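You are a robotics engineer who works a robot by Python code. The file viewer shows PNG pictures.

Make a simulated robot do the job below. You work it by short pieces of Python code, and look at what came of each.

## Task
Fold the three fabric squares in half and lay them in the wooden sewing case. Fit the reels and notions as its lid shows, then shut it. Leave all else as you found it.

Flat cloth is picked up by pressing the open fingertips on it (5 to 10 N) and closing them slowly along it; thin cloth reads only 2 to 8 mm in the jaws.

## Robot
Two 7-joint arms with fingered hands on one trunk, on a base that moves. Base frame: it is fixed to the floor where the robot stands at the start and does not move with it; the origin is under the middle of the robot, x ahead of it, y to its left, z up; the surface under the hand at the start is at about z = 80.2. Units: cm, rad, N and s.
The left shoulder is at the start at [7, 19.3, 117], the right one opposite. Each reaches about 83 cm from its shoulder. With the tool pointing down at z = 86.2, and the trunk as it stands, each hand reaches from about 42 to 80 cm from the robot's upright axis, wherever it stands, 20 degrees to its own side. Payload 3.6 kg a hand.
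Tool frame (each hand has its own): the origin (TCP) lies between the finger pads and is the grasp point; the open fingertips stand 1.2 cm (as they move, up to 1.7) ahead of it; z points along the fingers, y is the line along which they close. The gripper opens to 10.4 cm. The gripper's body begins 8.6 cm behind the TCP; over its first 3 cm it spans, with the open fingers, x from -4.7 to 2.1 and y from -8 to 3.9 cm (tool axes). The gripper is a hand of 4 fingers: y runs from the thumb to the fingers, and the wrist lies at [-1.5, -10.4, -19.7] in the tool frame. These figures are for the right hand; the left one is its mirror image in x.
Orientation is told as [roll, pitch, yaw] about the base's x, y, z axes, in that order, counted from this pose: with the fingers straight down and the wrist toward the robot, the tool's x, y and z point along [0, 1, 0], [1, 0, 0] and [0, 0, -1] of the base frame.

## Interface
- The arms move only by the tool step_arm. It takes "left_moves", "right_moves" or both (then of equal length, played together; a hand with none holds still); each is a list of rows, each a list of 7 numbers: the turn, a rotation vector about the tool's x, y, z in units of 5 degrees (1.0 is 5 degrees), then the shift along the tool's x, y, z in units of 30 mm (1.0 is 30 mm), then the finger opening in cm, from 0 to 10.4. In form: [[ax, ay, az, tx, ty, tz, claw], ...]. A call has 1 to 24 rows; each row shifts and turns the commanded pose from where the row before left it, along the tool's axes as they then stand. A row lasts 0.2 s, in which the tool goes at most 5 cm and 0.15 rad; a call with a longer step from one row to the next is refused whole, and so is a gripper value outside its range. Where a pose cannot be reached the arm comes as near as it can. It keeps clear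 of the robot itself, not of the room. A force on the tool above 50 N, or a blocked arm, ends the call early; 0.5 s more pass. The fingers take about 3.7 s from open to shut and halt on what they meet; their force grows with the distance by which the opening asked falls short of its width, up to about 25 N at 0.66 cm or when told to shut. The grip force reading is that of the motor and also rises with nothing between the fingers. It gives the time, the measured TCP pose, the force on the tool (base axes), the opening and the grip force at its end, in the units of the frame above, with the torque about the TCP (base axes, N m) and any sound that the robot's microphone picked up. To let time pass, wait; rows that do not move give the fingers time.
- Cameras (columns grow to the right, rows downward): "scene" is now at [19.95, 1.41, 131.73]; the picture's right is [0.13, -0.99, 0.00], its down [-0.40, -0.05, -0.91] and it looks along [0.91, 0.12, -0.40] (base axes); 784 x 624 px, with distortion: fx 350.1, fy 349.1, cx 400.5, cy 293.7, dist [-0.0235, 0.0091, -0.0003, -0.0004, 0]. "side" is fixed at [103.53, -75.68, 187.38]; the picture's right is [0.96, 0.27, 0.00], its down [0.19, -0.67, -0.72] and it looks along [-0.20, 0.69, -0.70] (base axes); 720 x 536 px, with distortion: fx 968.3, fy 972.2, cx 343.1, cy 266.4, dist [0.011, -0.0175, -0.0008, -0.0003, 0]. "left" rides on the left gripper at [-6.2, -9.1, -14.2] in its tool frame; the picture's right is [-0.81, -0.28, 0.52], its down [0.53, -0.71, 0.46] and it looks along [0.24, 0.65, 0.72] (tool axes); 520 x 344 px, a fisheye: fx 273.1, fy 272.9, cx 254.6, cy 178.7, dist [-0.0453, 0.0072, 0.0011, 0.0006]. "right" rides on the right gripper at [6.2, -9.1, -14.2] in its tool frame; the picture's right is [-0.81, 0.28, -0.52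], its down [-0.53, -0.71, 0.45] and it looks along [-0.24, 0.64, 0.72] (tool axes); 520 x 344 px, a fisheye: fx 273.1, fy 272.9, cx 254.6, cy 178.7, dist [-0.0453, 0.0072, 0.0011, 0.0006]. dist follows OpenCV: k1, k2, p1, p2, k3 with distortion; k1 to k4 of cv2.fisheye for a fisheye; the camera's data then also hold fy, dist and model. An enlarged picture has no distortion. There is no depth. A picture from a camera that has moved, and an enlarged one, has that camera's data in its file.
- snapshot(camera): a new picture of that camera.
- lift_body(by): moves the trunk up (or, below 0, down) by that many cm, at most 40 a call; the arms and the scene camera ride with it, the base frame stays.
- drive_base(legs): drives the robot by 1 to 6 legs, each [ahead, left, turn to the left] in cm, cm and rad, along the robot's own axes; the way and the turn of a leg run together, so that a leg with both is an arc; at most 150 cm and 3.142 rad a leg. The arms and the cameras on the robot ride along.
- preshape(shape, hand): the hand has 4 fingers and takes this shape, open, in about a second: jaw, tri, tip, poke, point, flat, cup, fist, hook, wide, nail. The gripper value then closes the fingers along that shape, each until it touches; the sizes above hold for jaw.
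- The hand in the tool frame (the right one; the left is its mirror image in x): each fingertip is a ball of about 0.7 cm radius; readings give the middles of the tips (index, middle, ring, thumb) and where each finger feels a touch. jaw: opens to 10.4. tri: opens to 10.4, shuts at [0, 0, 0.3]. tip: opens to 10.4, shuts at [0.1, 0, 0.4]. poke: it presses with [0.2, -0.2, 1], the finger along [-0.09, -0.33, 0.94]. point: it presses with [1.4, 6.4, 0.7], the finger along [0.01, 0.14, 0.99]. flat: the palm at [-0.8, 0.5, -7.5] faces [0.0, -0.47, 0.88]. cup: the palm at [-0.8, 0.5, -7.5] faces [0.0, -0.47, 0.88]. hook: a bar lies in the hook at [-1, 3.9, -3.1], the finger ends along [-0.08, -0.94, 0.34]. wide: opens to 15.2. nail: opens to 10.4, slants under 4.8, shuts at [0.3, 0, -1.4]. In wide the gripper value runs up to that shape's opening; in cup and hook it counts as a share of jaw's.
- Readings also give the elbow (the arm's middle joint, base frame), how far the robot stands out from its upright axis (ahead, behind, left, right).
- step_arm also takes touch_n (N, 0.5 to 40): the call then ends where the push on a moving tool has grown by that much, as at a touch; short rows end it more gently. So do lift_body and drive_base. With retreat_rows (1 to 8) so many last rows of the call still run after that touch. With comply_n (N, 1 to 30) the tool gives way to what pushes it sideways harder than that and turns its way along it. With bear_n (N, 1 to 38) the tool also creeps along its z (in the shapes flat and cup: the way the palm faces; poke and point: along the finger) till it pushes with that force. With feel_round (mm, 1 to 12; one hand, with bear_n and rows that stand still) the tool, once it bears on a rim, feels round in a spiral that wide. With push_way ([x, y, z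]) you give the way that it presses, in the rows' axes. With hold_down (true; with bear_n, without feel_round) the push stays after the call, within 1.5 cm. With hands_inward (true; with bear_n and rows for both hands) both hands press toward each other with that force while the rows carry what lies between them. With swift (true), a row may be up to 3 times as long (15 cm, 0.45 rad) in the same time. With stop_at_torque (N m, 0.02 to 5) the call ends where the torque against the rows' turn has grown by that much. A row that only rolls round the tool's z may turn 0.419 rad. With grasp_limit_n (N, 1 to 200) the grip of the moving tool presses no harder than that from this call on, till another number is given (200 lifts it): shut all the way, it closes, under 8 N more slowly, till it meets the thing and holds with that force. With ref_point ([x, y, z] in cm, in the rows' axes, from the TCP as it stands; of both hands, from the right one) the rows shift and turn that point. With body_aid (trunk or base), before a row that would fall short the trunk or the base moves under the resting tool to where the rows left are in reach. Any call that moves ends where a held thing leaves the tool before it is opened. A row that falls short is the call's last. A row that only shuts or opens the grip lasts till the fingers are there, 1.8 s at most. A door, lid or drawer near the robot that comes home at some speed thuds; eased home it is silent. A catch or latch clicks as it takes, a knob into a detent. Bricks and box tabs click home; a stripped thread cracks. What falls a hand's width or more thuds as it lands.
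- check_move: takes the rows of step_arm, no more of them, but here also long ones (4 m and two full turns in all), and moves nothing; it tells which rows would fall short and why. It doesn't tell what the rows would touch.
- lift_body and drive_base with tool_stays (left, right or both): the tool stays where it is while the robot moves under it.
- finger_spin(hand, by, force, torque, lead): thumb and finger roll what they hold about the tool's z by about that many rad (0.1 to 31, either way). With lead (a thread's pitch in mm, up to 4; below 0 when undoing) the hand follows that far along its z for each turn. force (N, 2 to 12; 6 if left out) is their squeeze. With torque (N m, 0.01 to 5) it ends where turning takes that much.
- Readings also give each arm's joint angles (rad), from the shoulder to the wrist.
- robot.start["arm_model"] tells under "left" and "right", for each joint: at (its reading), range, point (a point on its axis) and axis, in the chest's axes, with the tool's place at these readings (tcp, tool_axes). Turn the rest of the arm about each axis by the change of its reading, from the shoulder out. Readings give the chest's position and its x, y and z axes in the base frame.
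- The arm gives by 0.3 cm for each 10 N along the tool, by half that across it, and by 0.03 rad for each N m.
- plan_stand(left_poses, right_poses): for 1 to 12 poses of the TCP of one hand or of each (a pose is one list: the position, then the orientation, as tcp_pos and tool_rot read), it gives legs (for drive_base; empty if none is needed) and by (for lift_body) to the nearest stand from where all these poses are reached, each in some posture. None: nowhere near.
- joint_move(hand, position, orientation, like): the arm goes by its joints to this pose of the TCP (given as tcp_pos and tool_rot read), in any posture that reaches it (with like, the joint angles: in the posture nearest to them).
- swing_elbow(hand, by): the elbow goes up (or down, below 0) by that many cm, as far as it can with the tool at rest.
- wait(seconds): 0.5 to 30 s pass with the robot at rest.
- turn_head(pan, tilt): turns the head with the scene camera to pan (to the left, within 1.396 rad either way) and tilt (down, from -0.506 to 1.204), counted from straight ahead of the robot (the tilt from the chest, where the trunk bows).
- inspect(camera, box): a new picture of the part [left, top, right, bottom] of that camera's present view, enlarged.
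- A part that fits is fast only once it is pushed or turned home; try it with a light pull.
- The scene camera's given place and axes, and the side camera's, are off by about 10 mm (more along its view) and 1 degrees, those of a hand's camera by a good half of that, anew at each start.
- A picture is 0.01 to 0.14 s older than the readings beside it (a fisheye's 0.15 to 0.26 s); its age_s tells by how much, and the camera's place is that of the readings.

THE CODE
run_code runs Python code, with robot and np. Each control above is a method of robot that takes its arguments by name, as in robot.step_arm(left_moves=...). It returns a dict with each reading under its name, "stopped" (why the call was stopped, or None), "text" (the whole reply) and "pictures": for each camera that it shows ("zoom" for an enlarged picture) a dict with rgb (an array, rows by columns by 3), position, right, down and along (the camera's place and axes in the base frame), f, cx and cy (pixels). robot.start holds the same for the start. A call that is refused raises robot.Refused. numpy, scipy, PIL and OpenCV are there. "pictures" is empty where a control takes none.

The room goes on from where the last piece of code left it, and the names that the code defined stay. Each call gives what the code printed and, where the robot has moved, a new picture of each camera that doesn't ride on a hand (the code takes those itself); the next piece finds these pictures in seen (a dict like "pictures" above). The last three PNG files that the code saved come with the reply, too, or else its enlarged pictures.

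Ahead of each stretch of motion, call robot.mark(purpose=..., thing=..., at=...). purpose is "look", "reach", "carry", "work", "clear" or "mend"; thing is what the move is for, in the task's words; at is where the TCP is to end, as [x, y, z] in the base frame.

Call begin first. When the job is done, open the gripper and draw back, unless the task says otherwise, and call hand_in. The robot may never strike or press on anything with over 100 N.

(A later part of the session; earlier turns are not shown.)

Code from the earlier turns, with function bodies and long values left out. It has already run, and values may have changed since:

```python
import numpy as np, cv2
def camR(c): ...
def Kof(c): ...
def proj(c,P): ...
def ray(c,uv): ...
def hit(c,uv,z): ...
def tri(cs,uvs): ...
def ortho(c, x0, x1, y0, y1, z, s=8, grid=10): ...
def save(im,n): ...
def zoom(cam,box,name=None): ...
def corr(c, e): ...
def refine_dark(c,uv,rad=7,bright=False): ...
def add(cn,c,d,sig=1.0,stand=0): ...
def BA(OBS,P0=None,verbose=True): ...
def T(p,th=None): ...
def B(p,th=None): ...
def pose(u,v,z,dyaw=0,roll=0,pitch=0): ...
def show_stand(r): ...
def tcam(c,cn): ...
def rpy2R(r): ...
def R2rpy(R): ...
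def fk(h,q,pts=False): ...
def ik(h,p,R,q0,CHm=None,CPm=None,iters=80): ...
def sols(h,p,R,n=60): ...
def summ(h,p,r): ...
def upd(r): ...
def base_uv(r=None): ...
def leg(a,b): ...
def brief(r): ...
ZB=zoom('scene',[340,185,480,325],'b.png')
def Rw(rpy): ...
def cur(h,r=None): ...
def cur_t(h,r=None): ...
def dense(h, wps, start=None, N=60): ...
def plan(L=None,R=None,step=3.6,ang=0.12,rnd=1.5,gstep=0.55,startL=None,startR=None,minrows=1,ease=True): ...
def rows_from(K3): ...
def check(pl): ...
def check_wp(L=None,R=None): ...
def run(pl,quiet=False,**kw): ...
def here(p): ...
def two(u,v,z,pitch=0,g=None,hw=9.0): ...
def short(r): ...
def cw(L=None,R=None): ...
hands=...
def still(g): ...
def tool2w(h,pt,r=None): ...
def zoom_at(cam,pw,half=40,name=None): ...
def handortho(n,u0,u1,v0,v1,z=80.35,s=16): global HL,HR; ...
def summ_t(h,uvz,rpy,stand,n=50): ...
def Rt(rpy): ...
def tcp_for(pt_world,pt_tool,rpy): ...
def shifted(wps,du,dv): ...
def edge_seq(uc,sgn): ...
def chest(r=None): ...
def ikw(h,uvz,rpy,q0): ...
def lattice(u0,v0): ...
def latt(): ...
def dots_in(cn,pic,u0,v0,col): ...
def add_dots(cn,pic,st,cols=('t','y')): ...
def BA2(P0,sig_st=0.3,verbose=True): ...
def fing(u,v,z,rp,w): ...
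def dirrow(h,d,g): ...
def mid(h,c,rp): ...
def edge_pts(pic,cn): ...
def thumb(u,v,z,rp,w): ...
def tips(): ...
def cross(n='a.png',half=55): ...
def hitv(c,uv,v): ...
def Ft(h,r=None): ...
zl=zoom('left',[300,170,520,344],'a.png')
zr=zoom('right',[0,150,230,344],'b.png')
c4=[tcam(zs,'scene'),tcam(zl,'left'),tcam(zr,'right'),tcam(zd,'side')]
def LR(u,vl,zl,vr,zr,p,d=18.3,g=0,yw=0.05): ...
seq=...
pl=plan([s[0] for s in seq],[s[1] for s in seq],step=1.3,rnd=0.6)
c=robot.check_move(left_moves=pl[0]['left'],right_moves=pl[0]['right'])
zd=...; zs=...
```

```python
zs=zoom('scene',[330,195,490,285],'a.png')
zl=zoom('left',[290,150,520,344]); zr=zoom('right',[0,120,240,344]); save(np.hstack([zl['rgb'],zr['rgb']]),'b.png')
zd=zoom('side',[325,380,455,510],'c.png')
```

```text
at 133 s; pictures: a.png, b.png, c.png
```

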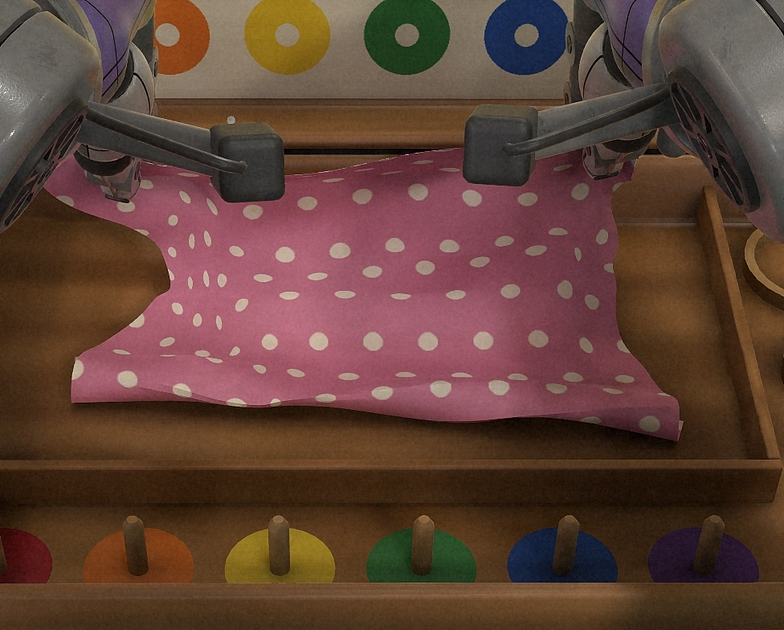

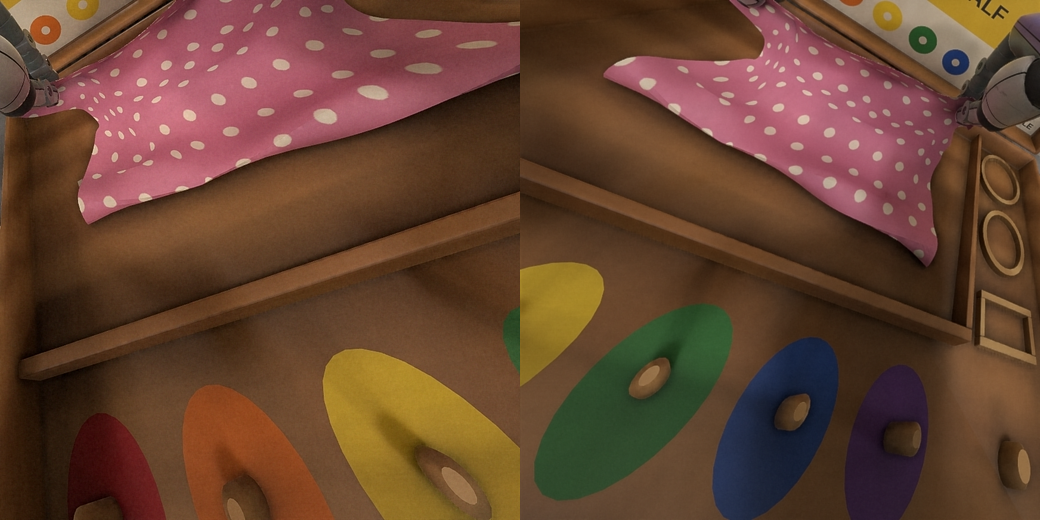

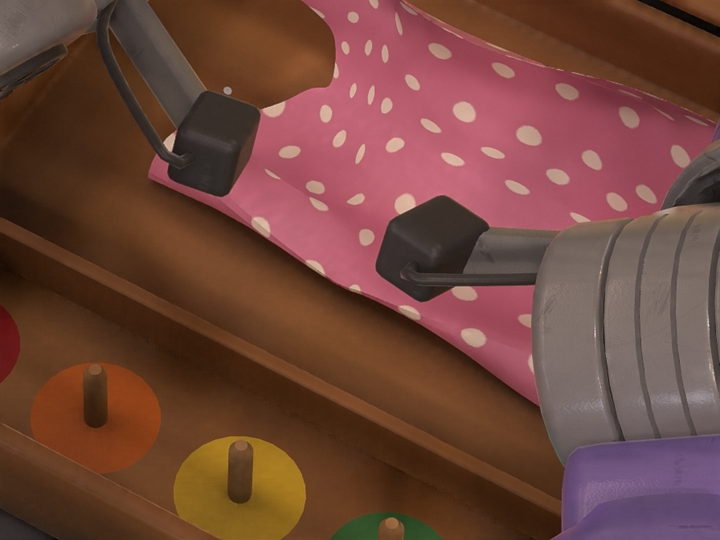

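```python
robot.mark(purpose='mend',thing='pink fabric square',at=list(B([80.9,5,101])))
seq=[LR(90.1,25,95,24.5,96,-0.45),LR(90.1,20,102,19,104,-0.55),LR(90.1,12,102.5,11,104.5,-0.6),LR(90.1,5.5,100.5,4.2,102.5,-0.6)]
pl=plan([s[0] for s in seq],[s[1] for s in seq],step=1.8,rnd=1.0)
c=robot.check_move(left_moves=pl[0]['left'],right_moves=pl[0]['right']); short(c)
if 'short' not in c['text']:
    r=run(pl); zs=zoom('scene',[300,160,540,350],'a.png'); zr=zoom('right',[0,150,230,344],'b.png'); zd=zoom('side',[230,356,470,536],'c.png')
```

```text
every row is in reach
t=137.7 stopped=None base=[ 88.718 -46.772   1.573]
 l uvz=[ 81.01   5.52 100.54] rpy=[ 0.003 -0.597 -0.052] F=[ 0.6 -0.9 -0.7] w=0.00 gf=10.1 elbow=[ 59. -24.  92.] q=[ 0.99  0.41 -0.67  2.37 -0.16 -1.53  0.73]
 r uvz=[ 99.03   4.28 102.59] rpy=[-0.009 -0.592  0.051] F=[0.3 0.2 0.1] w=0.00 gf=10.8 elbow=[120. -24.  93.] q=[ 0.98  0.47 -0.57  2.46 -0.05 -1.58  0.69]
left joints allow a turn about the tool's z of: [5.236, -1.222] | right joints allow a turn about the tool's z of: [1.047, -5.236] | chest position: [74.7, -63.09, 118.06]
at 139 s; pictures: scene, side, a.png, b.png, c.png
```

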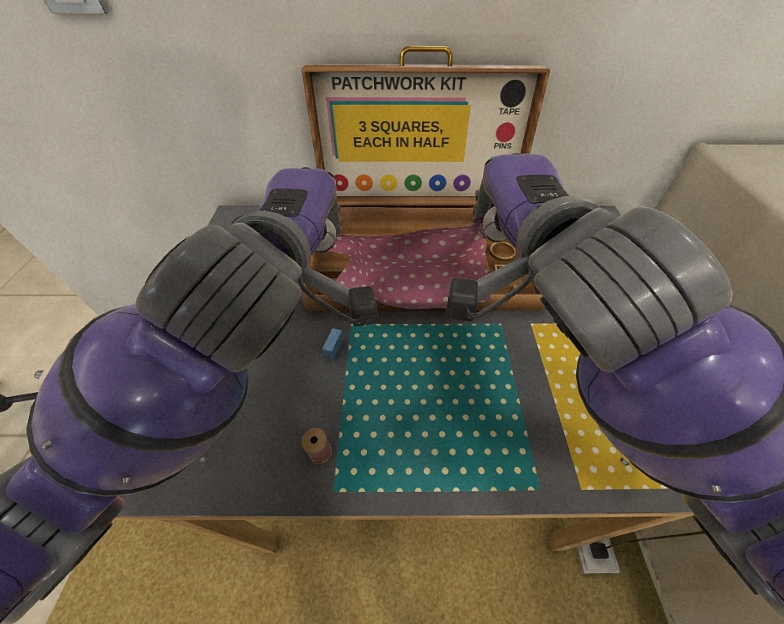

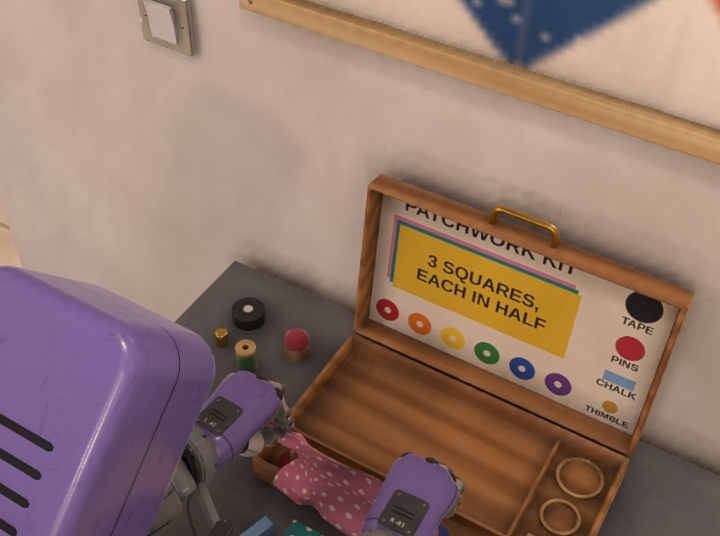

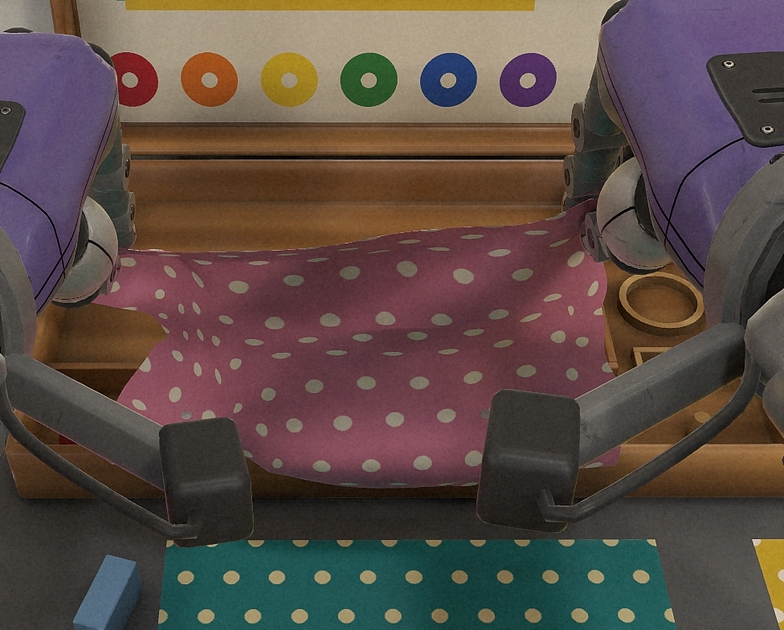

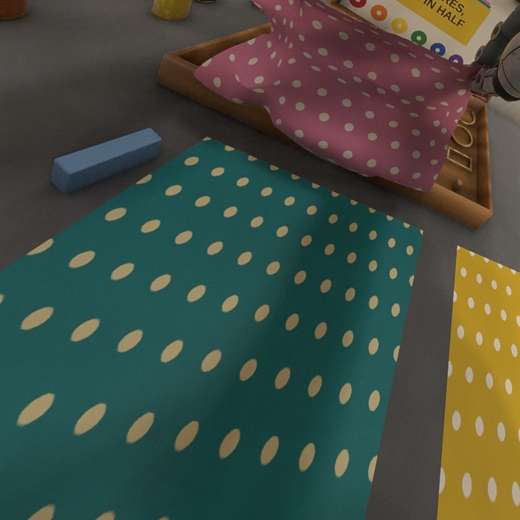

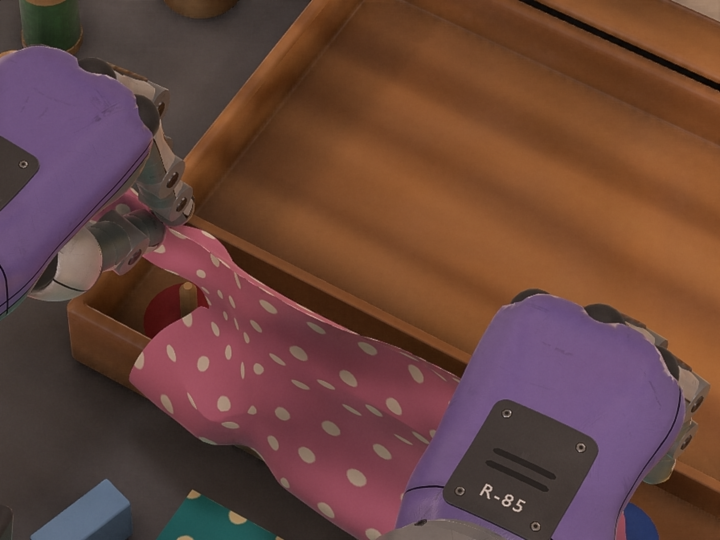

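```python
zl=zoom('left',[300,170,520,344],'a.png')
print(tri([tcam(zs,'scene'),tcam(zr,'right')],[(618,465),(430,191)]))
print(tri([tcam(zd,'side'),tcam(zr,'right')],[(130,377),(195,75)]))
print(tri([tcam(zs,'scene'),tcam(zr,'right')],[(372,466),(323,143)]),tri([tcam(zs,'scene'),tcam(zr,'right')],[(422,462),(347,154)]))
zr2=zoom('right',[50,215,200,335],'b.png')
```

```text
(array([102.19072511,   3.82922329,  89.73429332]), [0.06, 0.06])
(array([78.69074952,  6.20353275, 87.03237879]), [0.02, 0.02])
(array([91.46472698,  3.44346213, 89.95823965]), [0.04, 0.04]) (array([93.63011202,  3.4129904 , 90.16415141]), [0.11, 0.11])
at 142 s; pictures: a.png, b.png
```

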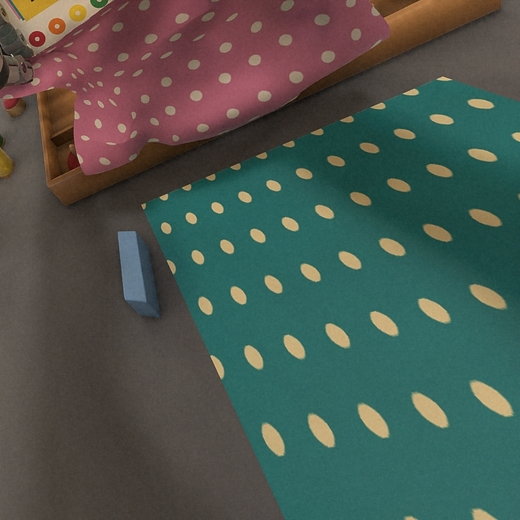

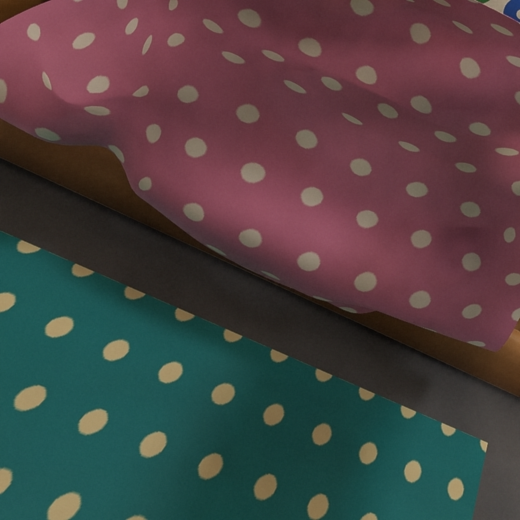

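```python
robot.mark(purpose='work',thing='pink fabric square',at=list(B([80.9,26,92.3])))
seq=[LR(90.1,5.3,95.8,4.6,97.3,-0.6),LR(90.1,9.5,94.8,9.2,96.6,-0.58),LR(90.1,15,93.2,15.5,95,-0.55),LR(90.1,19.3,90,20.3,91,-0.5),LR(90.1,23.5,90.8,24.8,92,-0.45),LR(90.1,26,92.3,27.3,94,-0.45)]
pl=plan([s[0] for s in seq],[s[1] for s in seq],step=1.4,rnd=0.8)
c=robot.check_move(left_moves=pl[0]['left'][:24],right_moves=pl[0]['right'][:24]); short(c); print(len(pl[0]['left']))
if 'short' not in c['text']:
    r=run(pl); zs=zoom('scene',[310,175,520,315],'a.png'); zl=zoom('left',[290,150,520,344]); zr=zoom('right',[0,120,240,344]); save(np.hstack([zl['rgb'],zr['rgb']]),'b.png'); zd=zoom('side',[280,340,540,535],'c.png')
```

```text
every row is in reach
24
t=147.1 stopped=None base=[ 88.718 -46.772   1.573]
 l uvz=[81.01 25.97 92.34] rpy=[-0.004 -0.456 -0.047] F=[ 0.4 -0.9 -0.9] w=0.00 gf=10.4 elbow=[ 64. -16.  98.] q=[ 1.32  0.24 -0.68  1.37  0.05 -0.98  0.67]
 r uvz=[99.12 27.27 94.06] rpy=[ 0.003 -0.45   0.052] F=[ 0.3 -0.2 -0.3] w=0.00 gf=9.8 elbow=[115. -15.  99.] q=[ 1.35  0.28 -0.62  1.35  0.14 -0.97  0.57]
left joints allow a turn about the tool's z of: [1.571, -1.571] | right joints allow a turn about the tool's z of: [1.571, -1.396] | chest position: [74.71, -63.09, 118.04]
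at 148 s; pictures: scene, side, a.png, b.png, c.png
```

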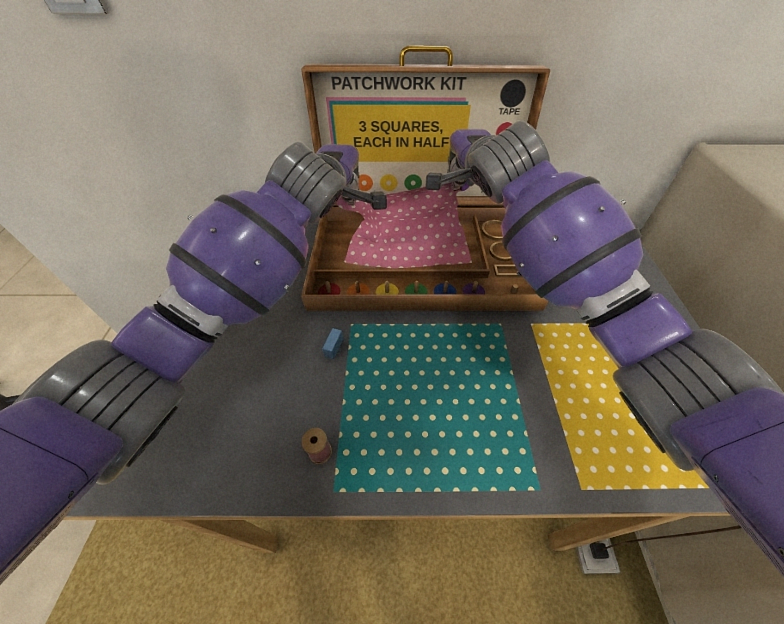

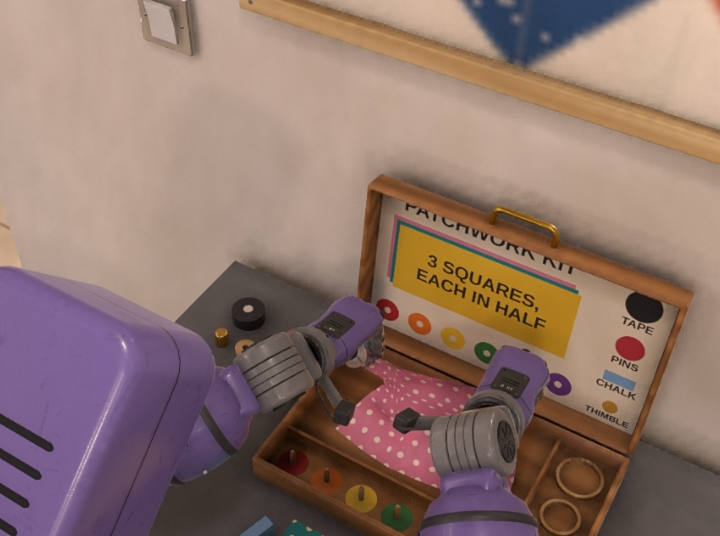

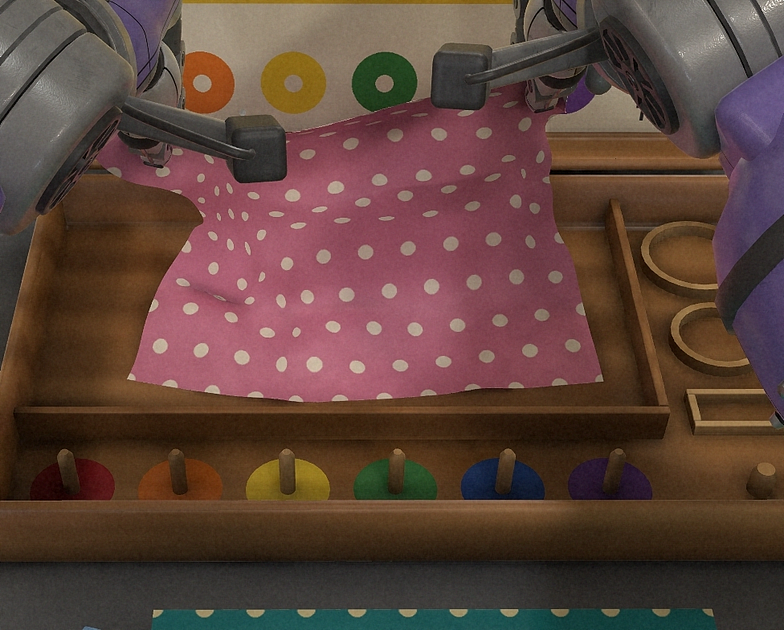

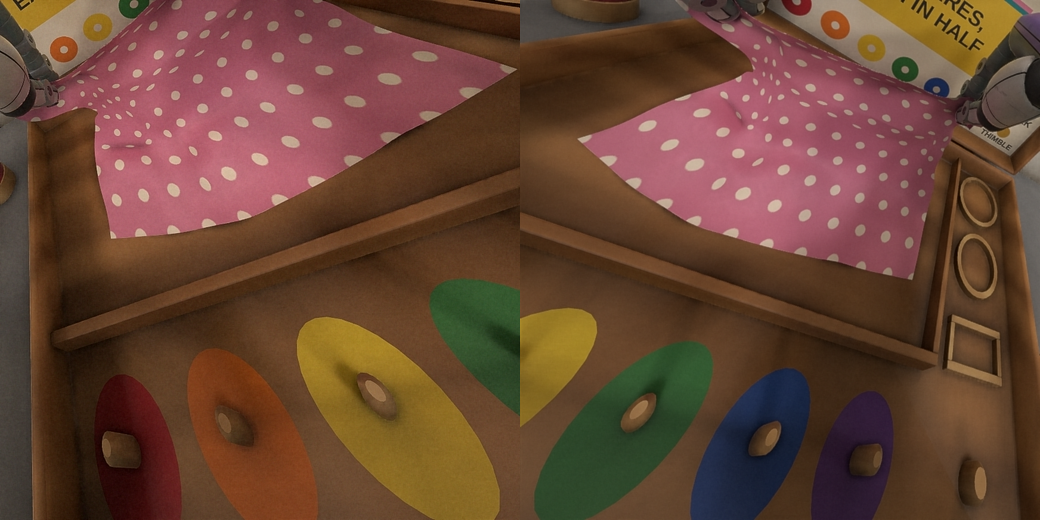

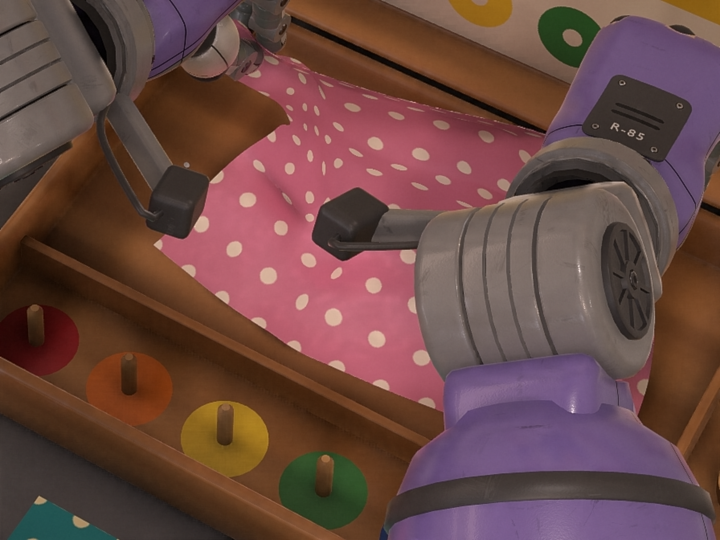

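```python
robot.mark(purpose='work',thing='pink fabric square',at=list(B([80.9,23.3,83.6])))
seq=[LR(90.1,28.0,89.8,28.5,90.8,-0.42),LR(90.1,29.4,87.3,29.6,87.8,-0.4),LR(90.1,27.3,86.0,27.4,86.4,-0.33),LR(90.1,25,84.8,24.8,85,-0.26),LR(90.1,23.3,83.8,23.0,83.8,-0.2)]
pl=plan([s[0] for s in seq],[s[1] for s in seq],step=1.0,rnd=0.4)
c=robot.check_move(left_moves=pl[0]['left'][:24],right_moves=pl[0]['right'][:24]); short(c); print(len(pl[0]['left']))
def caselook():
    global zs,zl,zr,zd
    zs=zoom('scene',[320,185,510,300],'a.png'); zl=zoom('left',[270,90,520,344]); zr=zoom('right',[0,90,250,344]); save(np.hstack([zl['rgb'],zr['rgb']]),'b.png'); zd=zoom('side',[280,340,540,535],'c.png')
if 'short' not in c['text']:
    r=run(pl); caselook()
```

```text
every row is in reach
17
t=151.9 stopped=None base=[ 88.718 -46.772   1.573]
 l uvz=[80.86 23.33 83.76] rpy=[ 0.005 -0.197 -0.054] F=[ 0.4 -0.5 -0.4] w=0.00 gf=9.8 elbow=[ 65. -16.  98.] q=[ 1.31  0.21 -0.72  1.22  0.2  -1.04  0.6 ]
 r uvz=[99.25 23.05 83.78] rpy=[ 0.005 -0.201  0.047] F=[ 0.2 -0.1  0. ] w=0.00 gf=9.6 elbow=[114. -17.  97.] q=[ 1.27  0.27 -0.66  1.27  0.23 -1.04  0.55]
left joints allow a turn about the tool's z of: [1.222, -1.222] | right joints allow a turn about the tool's z of: [1.396, -1.222] | chest position: [74.7, -63.08, 118.07]
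at 153 s; pictures: scene, side, a.png, b.png, c.png
```

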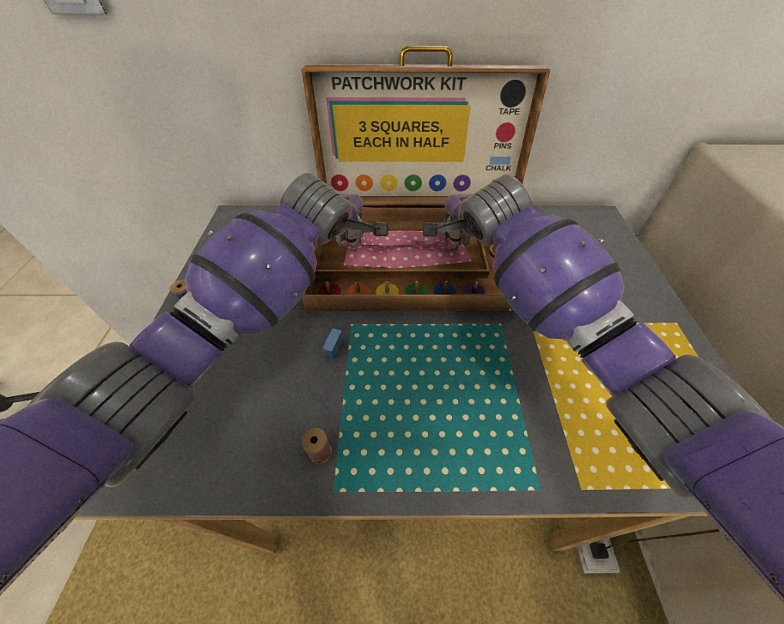

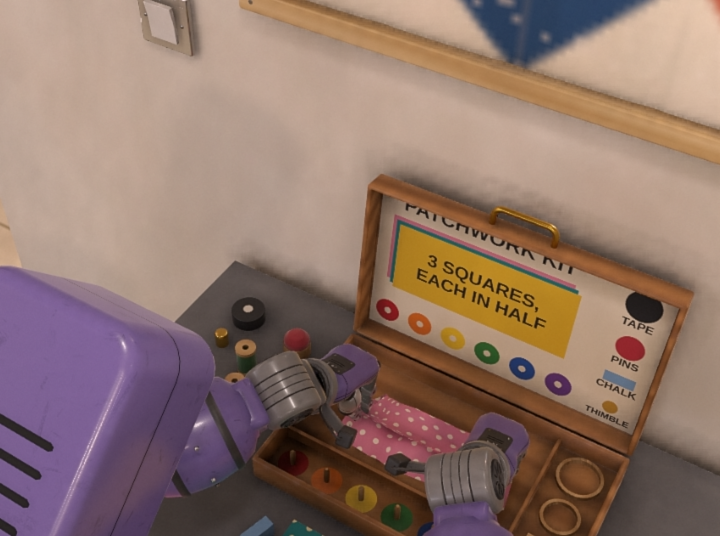

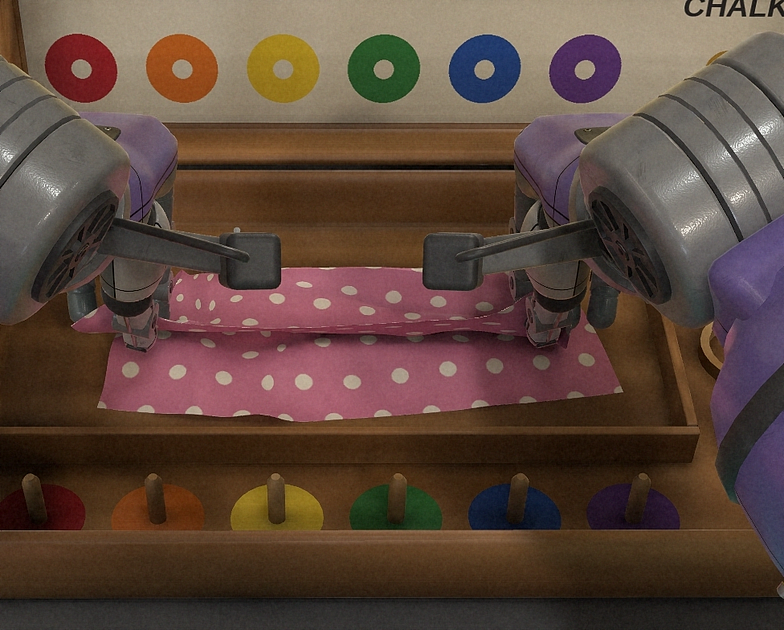

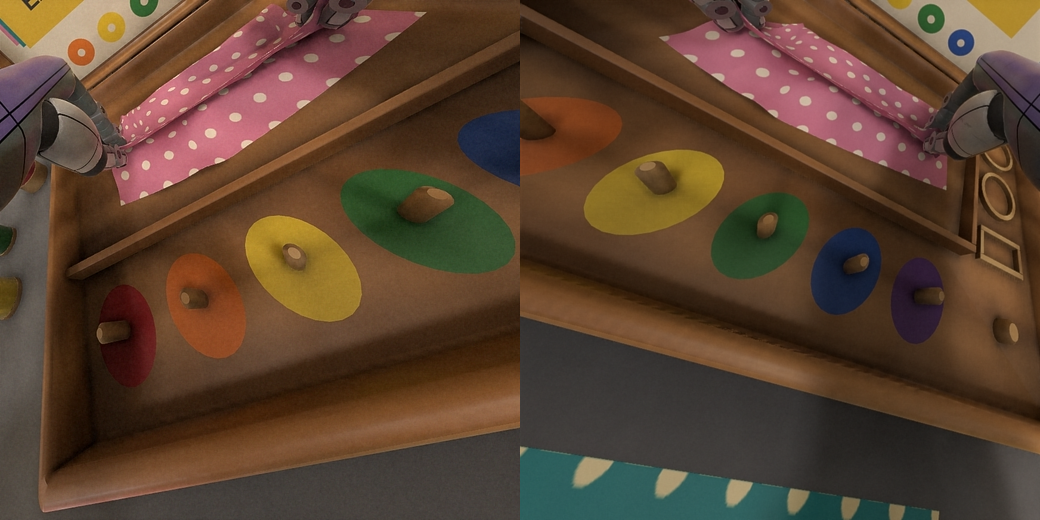

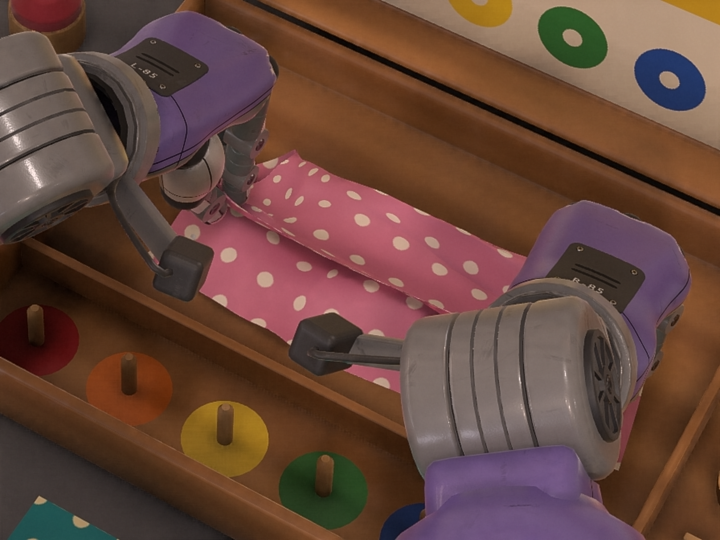

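```python
save(np.vstack([ortho(tcam(zs,'scene'),73,106,15,34,81.5,24,grid=2.5),ortho(tcam(zd,'side'),73,106,15,34,81.5,24,grid=2.5)]),'a.png')
cs=[tcam(zs,'scene'),tcam(zd,'side')]
for a in [((322,303),(321,234)),((392,298),(401,243)),((349,290),(363,219)),((303,286),(326,203)),((330,383),(302,302))]:
    print(tri(cs,a))
zz=zoom('scene',[370,215,440,275],'b.png')
```

```text
(array([88.48301913, 19.6077035 , 88.44324549]), [0.96, 0.96])
(array([91.48169247, 21.83539864, 87.04508721]), [1.12, 1.12])
(array([89.54661602, 21.82435404, 87.49198631]), [1.14, 1.14])
(array([87.59994712, 21.83269661, 87.55453083]), [1.01, 1.01])
(array([88.82313519, 17.37219838, 86.04141493]), [1.02, 1.02])
at 158 s; pictures: a.png, b.png
```

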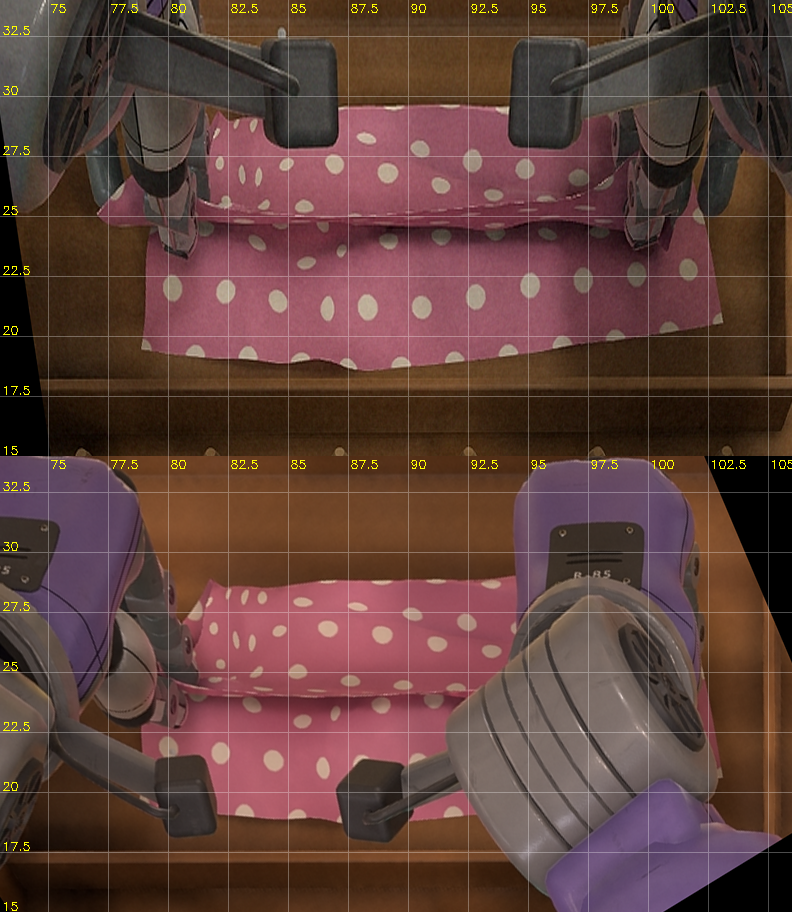

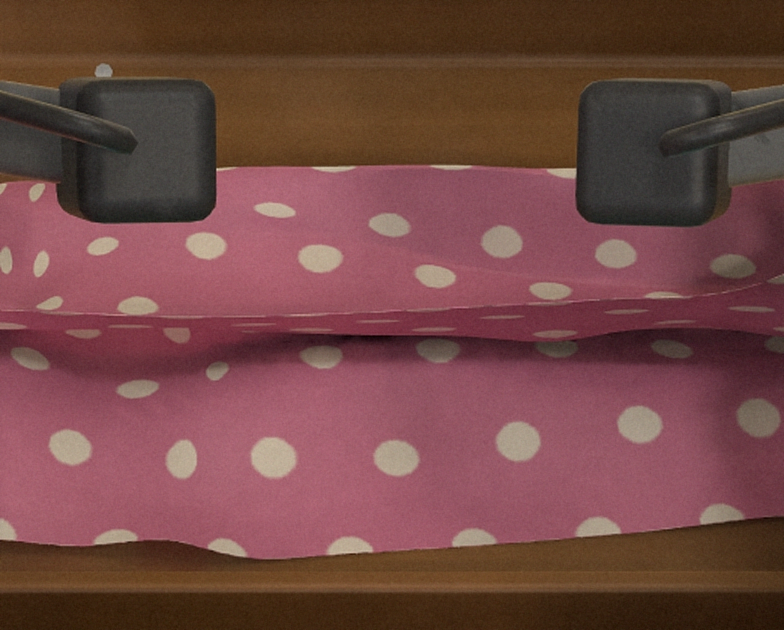

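```python
robot.mark(purpose='work',thing='pink fabric square',at=list(B([81,21.2,83.4])))
seq=[LR(90.2,21.2,83.4,21.6,83.4,-0.5)]
r=run(plan([s[0] for s in seq],[s[1] for s in seq],step=0.6,ang=0.07,rnd=0))
zs=zoom('scene',[320,185,510,300]); a_=zs['rgb']
robot.mark(purpose='clear',thing='pink fabric square',at=list(B([81,14,95])))
def rel(h,g):
    p,rp=cur_t(h); y=Rt(rp)[:,1]
    return [(p+y*g/2,None,g),(p+y*g/2+[0,-2.2,1.8],None,g+0.8),(p+[0,-5,7],None,g+2),(p+[0,-9,12],(0,-0.6,rp[2]),g+4)]
r=run(plan(rel('left',2.2),rel('right',2.2),step=1.6,rnd=0.3,gstep=0.45))
zs=zoom('scene',[320,185,510,300]); save(np.hstack([a_,zs['rgb']]),'a.png')
zl=zoom_at('left',B([89,24,82]),110); zr=zoom_at('right',B([90,24,82]),110); save(np.hstack([zl['rgb'],zr['rgb']]),'b.png'); zd=zoom('side',[280,340,540,535],'c.png')
```

```text
t=159.4 stopped=None base=[ 88.718 -46.772   1.573]
 l uvz=[81.12 21.12 83.45] rpy=[-0.002 -0.501 -0.052] F=[ 0.5 -0.9 -0.6] w=0.00 gf=10.6 elbow=[ 63. -21.  93.] q=[ 1.06  0.27 -0.7   1.47 -0.18 -0.84  0.83]
 r uvz=[99.39 21.55 83.45] rpy=[-0.002 -0.503  0.051] F=[ 0.2 -0.1 -0.2] w=0.00 gf=9.6 elbow=[116. -22.  93.] q=[ 1.03  0.32 -0.63  1.48 -0.12 -0.8   0.75]
left joints allow a turn about the tool's z of: [0.873, -2.094] | right joints allow a turn about the tool's z of: [2.094, -0.873] | chest position: [74.7, -63.1, 118.07]
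t=163.6 stopped=None base=[ 88.718 -46.772   1.573]
 l uvz=[81.11 12.12 95.44] rpy=[ 0.002 -0.6   -0.051] F=[ 0.7 -1.2 -1. ] w=6.09 gf=0.0 elbow=[ 59. -24.  92.] q=[ 0.99  0.4  -0.69  2.08 -0.18 -1.25  0.79]
 r uvz=[99.38 12.6  95.42] rpy=[-0.005 -0.595  0.052] F=[ 0.2 -0.  -0.1] w=6.03 gf=0.0 elbow=[120. -25.  92.] q=[ 0.94  0.45 -0.58  2.09 -0.1  -1.19  0.72]
left joints allow a turn about the tool's z of: [4.712, -1.222] | right joints allow a turn about the tool's z of: [1.222, -4.712] | chest position: [74.7, -63.09, 118.04]
at 164 s; pictures: scene, side, a.png, b.png, c.png
```

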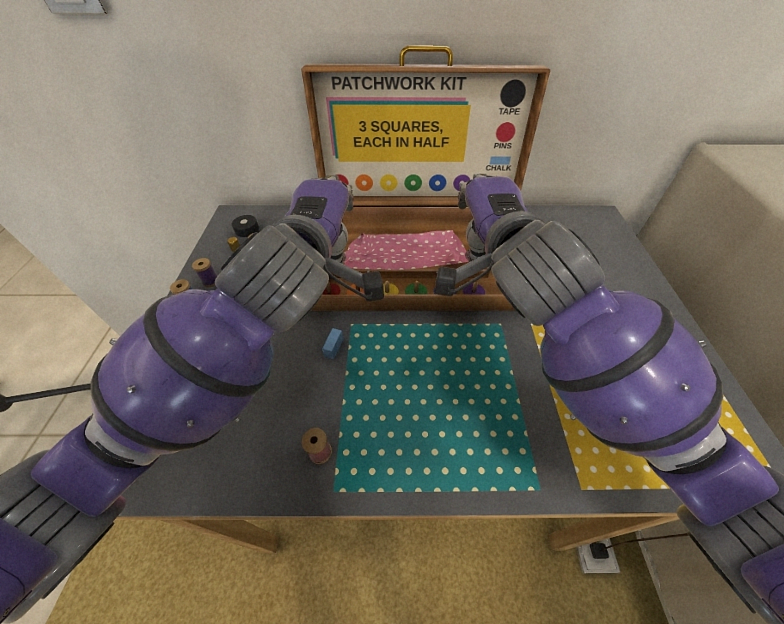

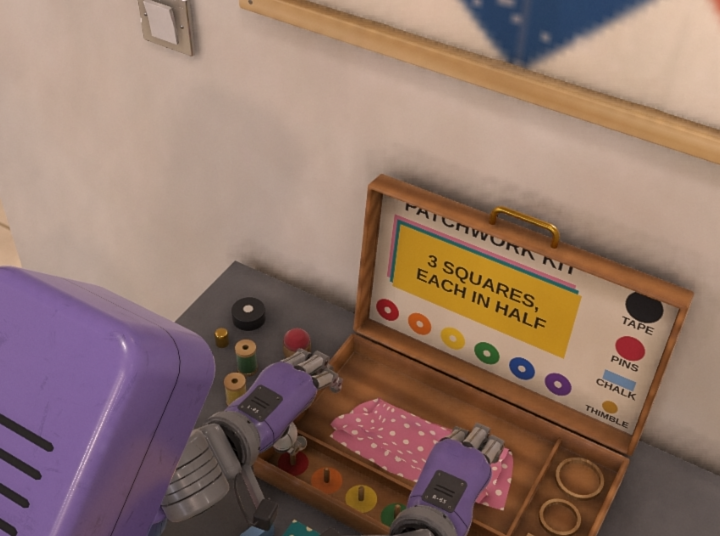

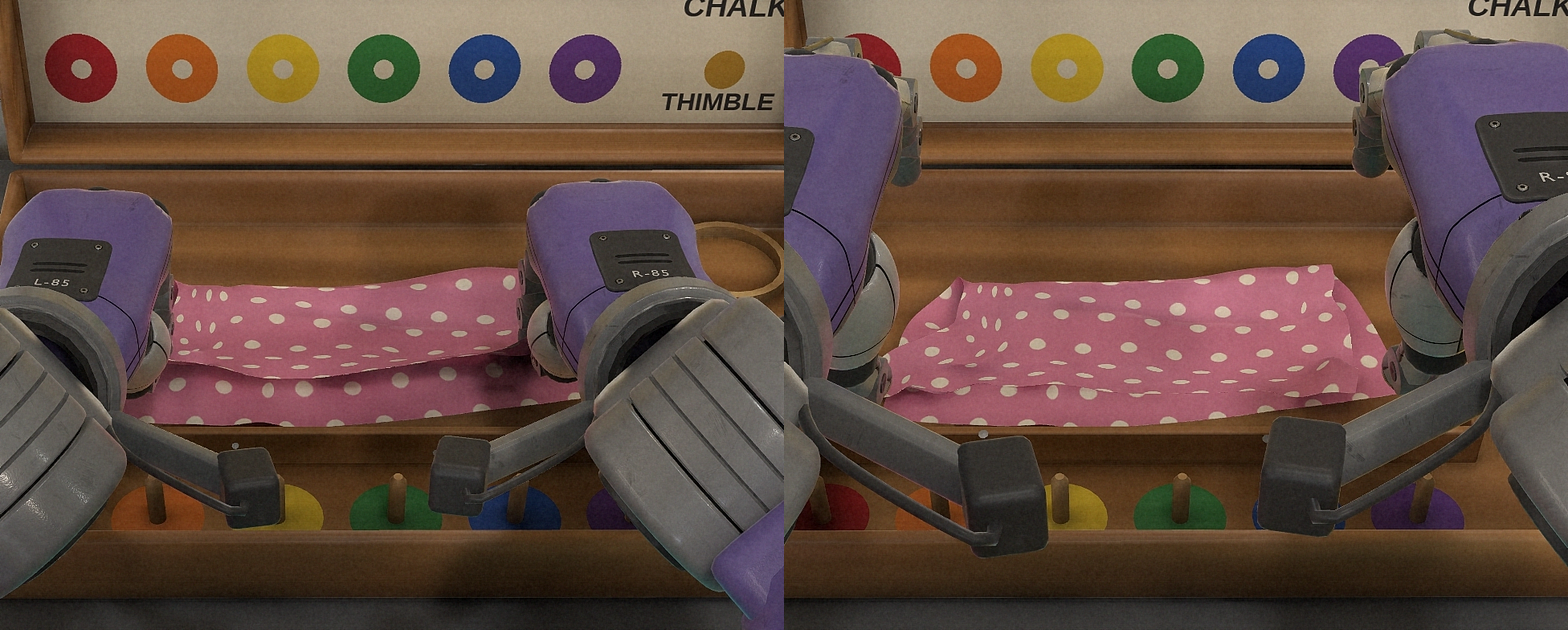

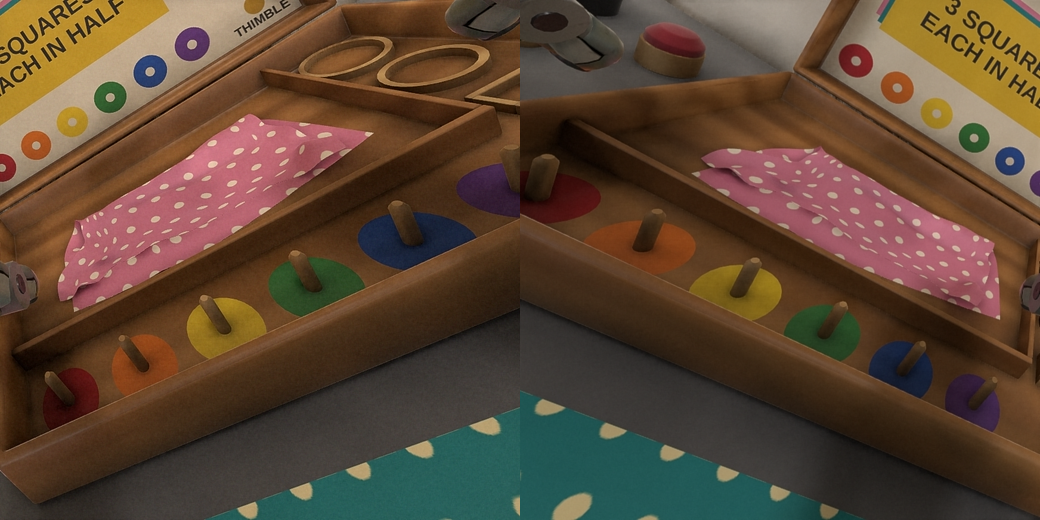

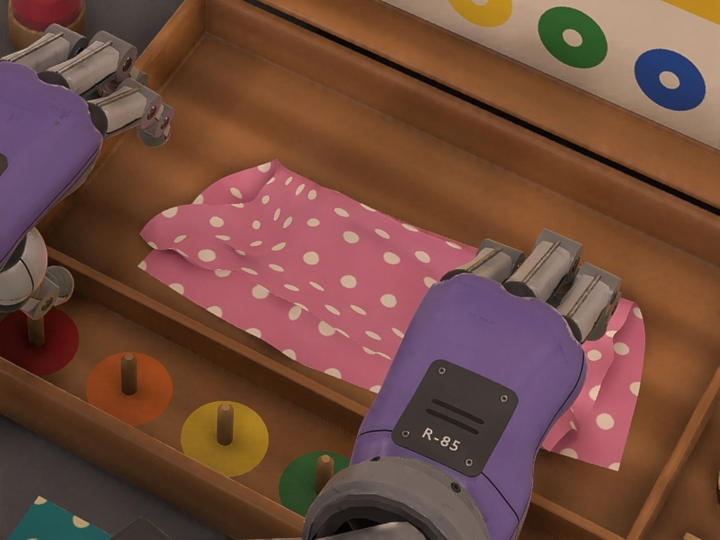

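```python
def foot(zlist,z=81.5,n='a.png'):
    ims=[ortho(tcam(p,cn),73,106,15,34,z,22,grid=2.5) for cn,p in zlist]
    if len(ims)==4: save(np.vstack([np.hstack(ims[:2]),np.hstack(ims[2:])]),n)
    else: save(np.vstack(ims),n)
foot([('scene',zs),('side',zd),('left',zl),('right',zr)])
```

```text
at 164 s; pictures: a.png
```

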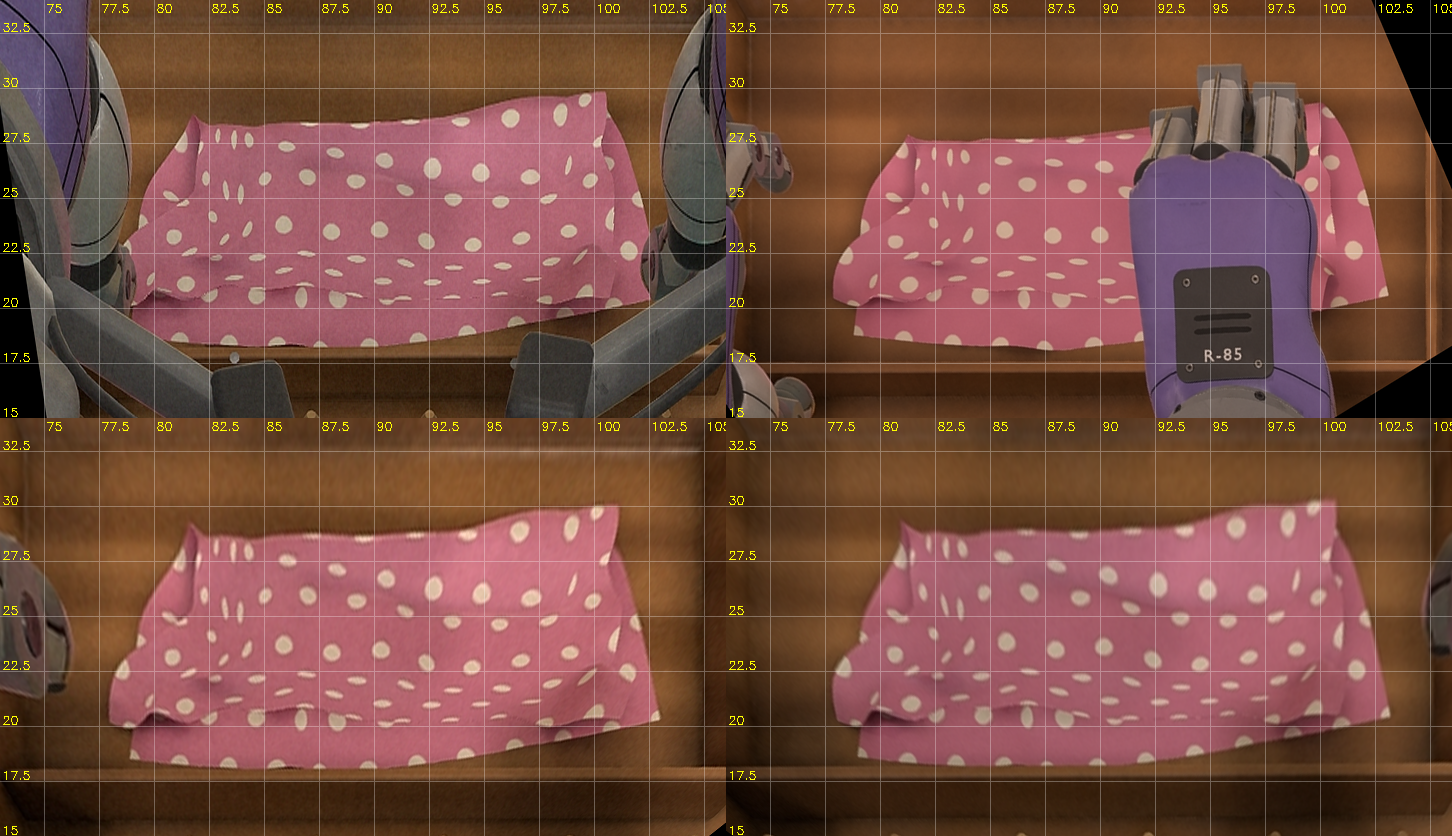

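```python
def approach_hem(name,uc,vedge,stand,hw=8.8):
    robot.mark(purpose='reach',thing=name,at=list(B(fing(uc-hw,vedge+2.5,81.7,(0,-0.8,-0.06),10))))
    r=upd(robot.drive_base(legs=[leg(base_uv(),np.array([stand[0],stand[1],np.pi/2]))]))
    W={}
    for h,s in(('left',-1),('right',1)):
        rp=(0,-0.8,s*0.06); a=fing(uc+s*hw,vedge+2.5,81.7,rp,10); bk=Rt(rp)@[0,0,-1.]
        p,_=cur_t(h)
        W[h]=[((a[0]*0.7+p[0]*0.3,a[1]-3.2,90.5),(0,-0.72,s*0.06),9.3),(a+bk*5+[0,0,2],rp,10),(a+bk*1.5+[0,0,0.6],rp,10),(a,rp,10)]
    pl=plan(W['left'],W['right'],step=2.6,rnd=0.8)
    c=robot.check_move(left_moves=pl[0]['left'],right_moves=pl[0]['right']); short(c)
    print('thumb',[np.round(k[:3]+Rt(k[3:6])@[0,-k[6]/2-0.8,0.3],1).tolist() for k in pl[1]['left']])
    print('ring',[np.round(k[:3]+Rt(k[3:6])@[2.8,k[6]/2+0.8,0.0],1).tolist() for k in pl[1]['left']])
    if 'short' in c['text']: return None
    return run(pl)
r=approach_hem('teal fabric square',93.85,-18.45,(92.5,-71.3))
zs=zoom('scene',[270,220,530,400],'a.png'); hands('b.png')
```

```text
every row is in reach
thumb [[84.6, -15.8, 93.0], [84.6, -16.6, 92.6], [84.6, -18.2, 91.8], [84.6, -20.1, 90.7], [84.6, -22.1, 89.6], [84.6, -24.0, 88.5], [84.6, -26.0, 87.4], [84.5, -27.3, 85.8], [84.5, -27.4, 83.2], [84.4, -27.5, 80.5], [84.4, -27.0, 78.1], [84.5, -25.6, 76.0], [84.5, -24.6, 74.4], [84.6, -24.0, 73.5]]
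ring [[82.1, -9.4, 97.7], [82.1, -10.0, 97.4], [82.1, -11.4, 96.9], [82.2, -13.0, 96.3], [82.2, -14.7, 95.7], [82.2, -16.3, 95.1], [82.2, -18.0, 94.5], [82.2, -19.1, 93.3], [82.1, -19.3, 91.1], [82.1, -19.5, 88.8], [82.1, -19.0, 86.6], [82.1, -17.6, 84.5], [82.2, -16.5, 82.9], [82.2, -16.0, 82.1]]
t=169.4 stopped=None base=[ 92.096 -71.78    1.573]
 l uvz=[ 84.89 -20.22  77.89] rpy=[ 0.004 -0.803 -0.059] F=[ 0.9 -1.7 -1.1] w=9.63 gf=0.0 elbow=[ 62. -62.  88.] q=[ 0.52  0.42 -0.78  1.82 -1.12 -0.76  1.49]
 r uvz=[102.96 -20.14  77.85] rpy=[-0.002 -0.798  0.061] F=[-0.1 -0.4  0.2] w=9.83 gf=0.0 elbow=[121. -66.  87.] q=[ 0.38  0.37 -0.55  1.85 -1.1  -0.55  1.39]
left joints allow a turn about the tool's z of: [2.269, -1.396] | right joints allow a turn about the tool's z of: [0.698, -2.094] | chest position: [71.83, -88.13, 118.07]
at 169 s; pictures: scene, side, a.png, b.png
```

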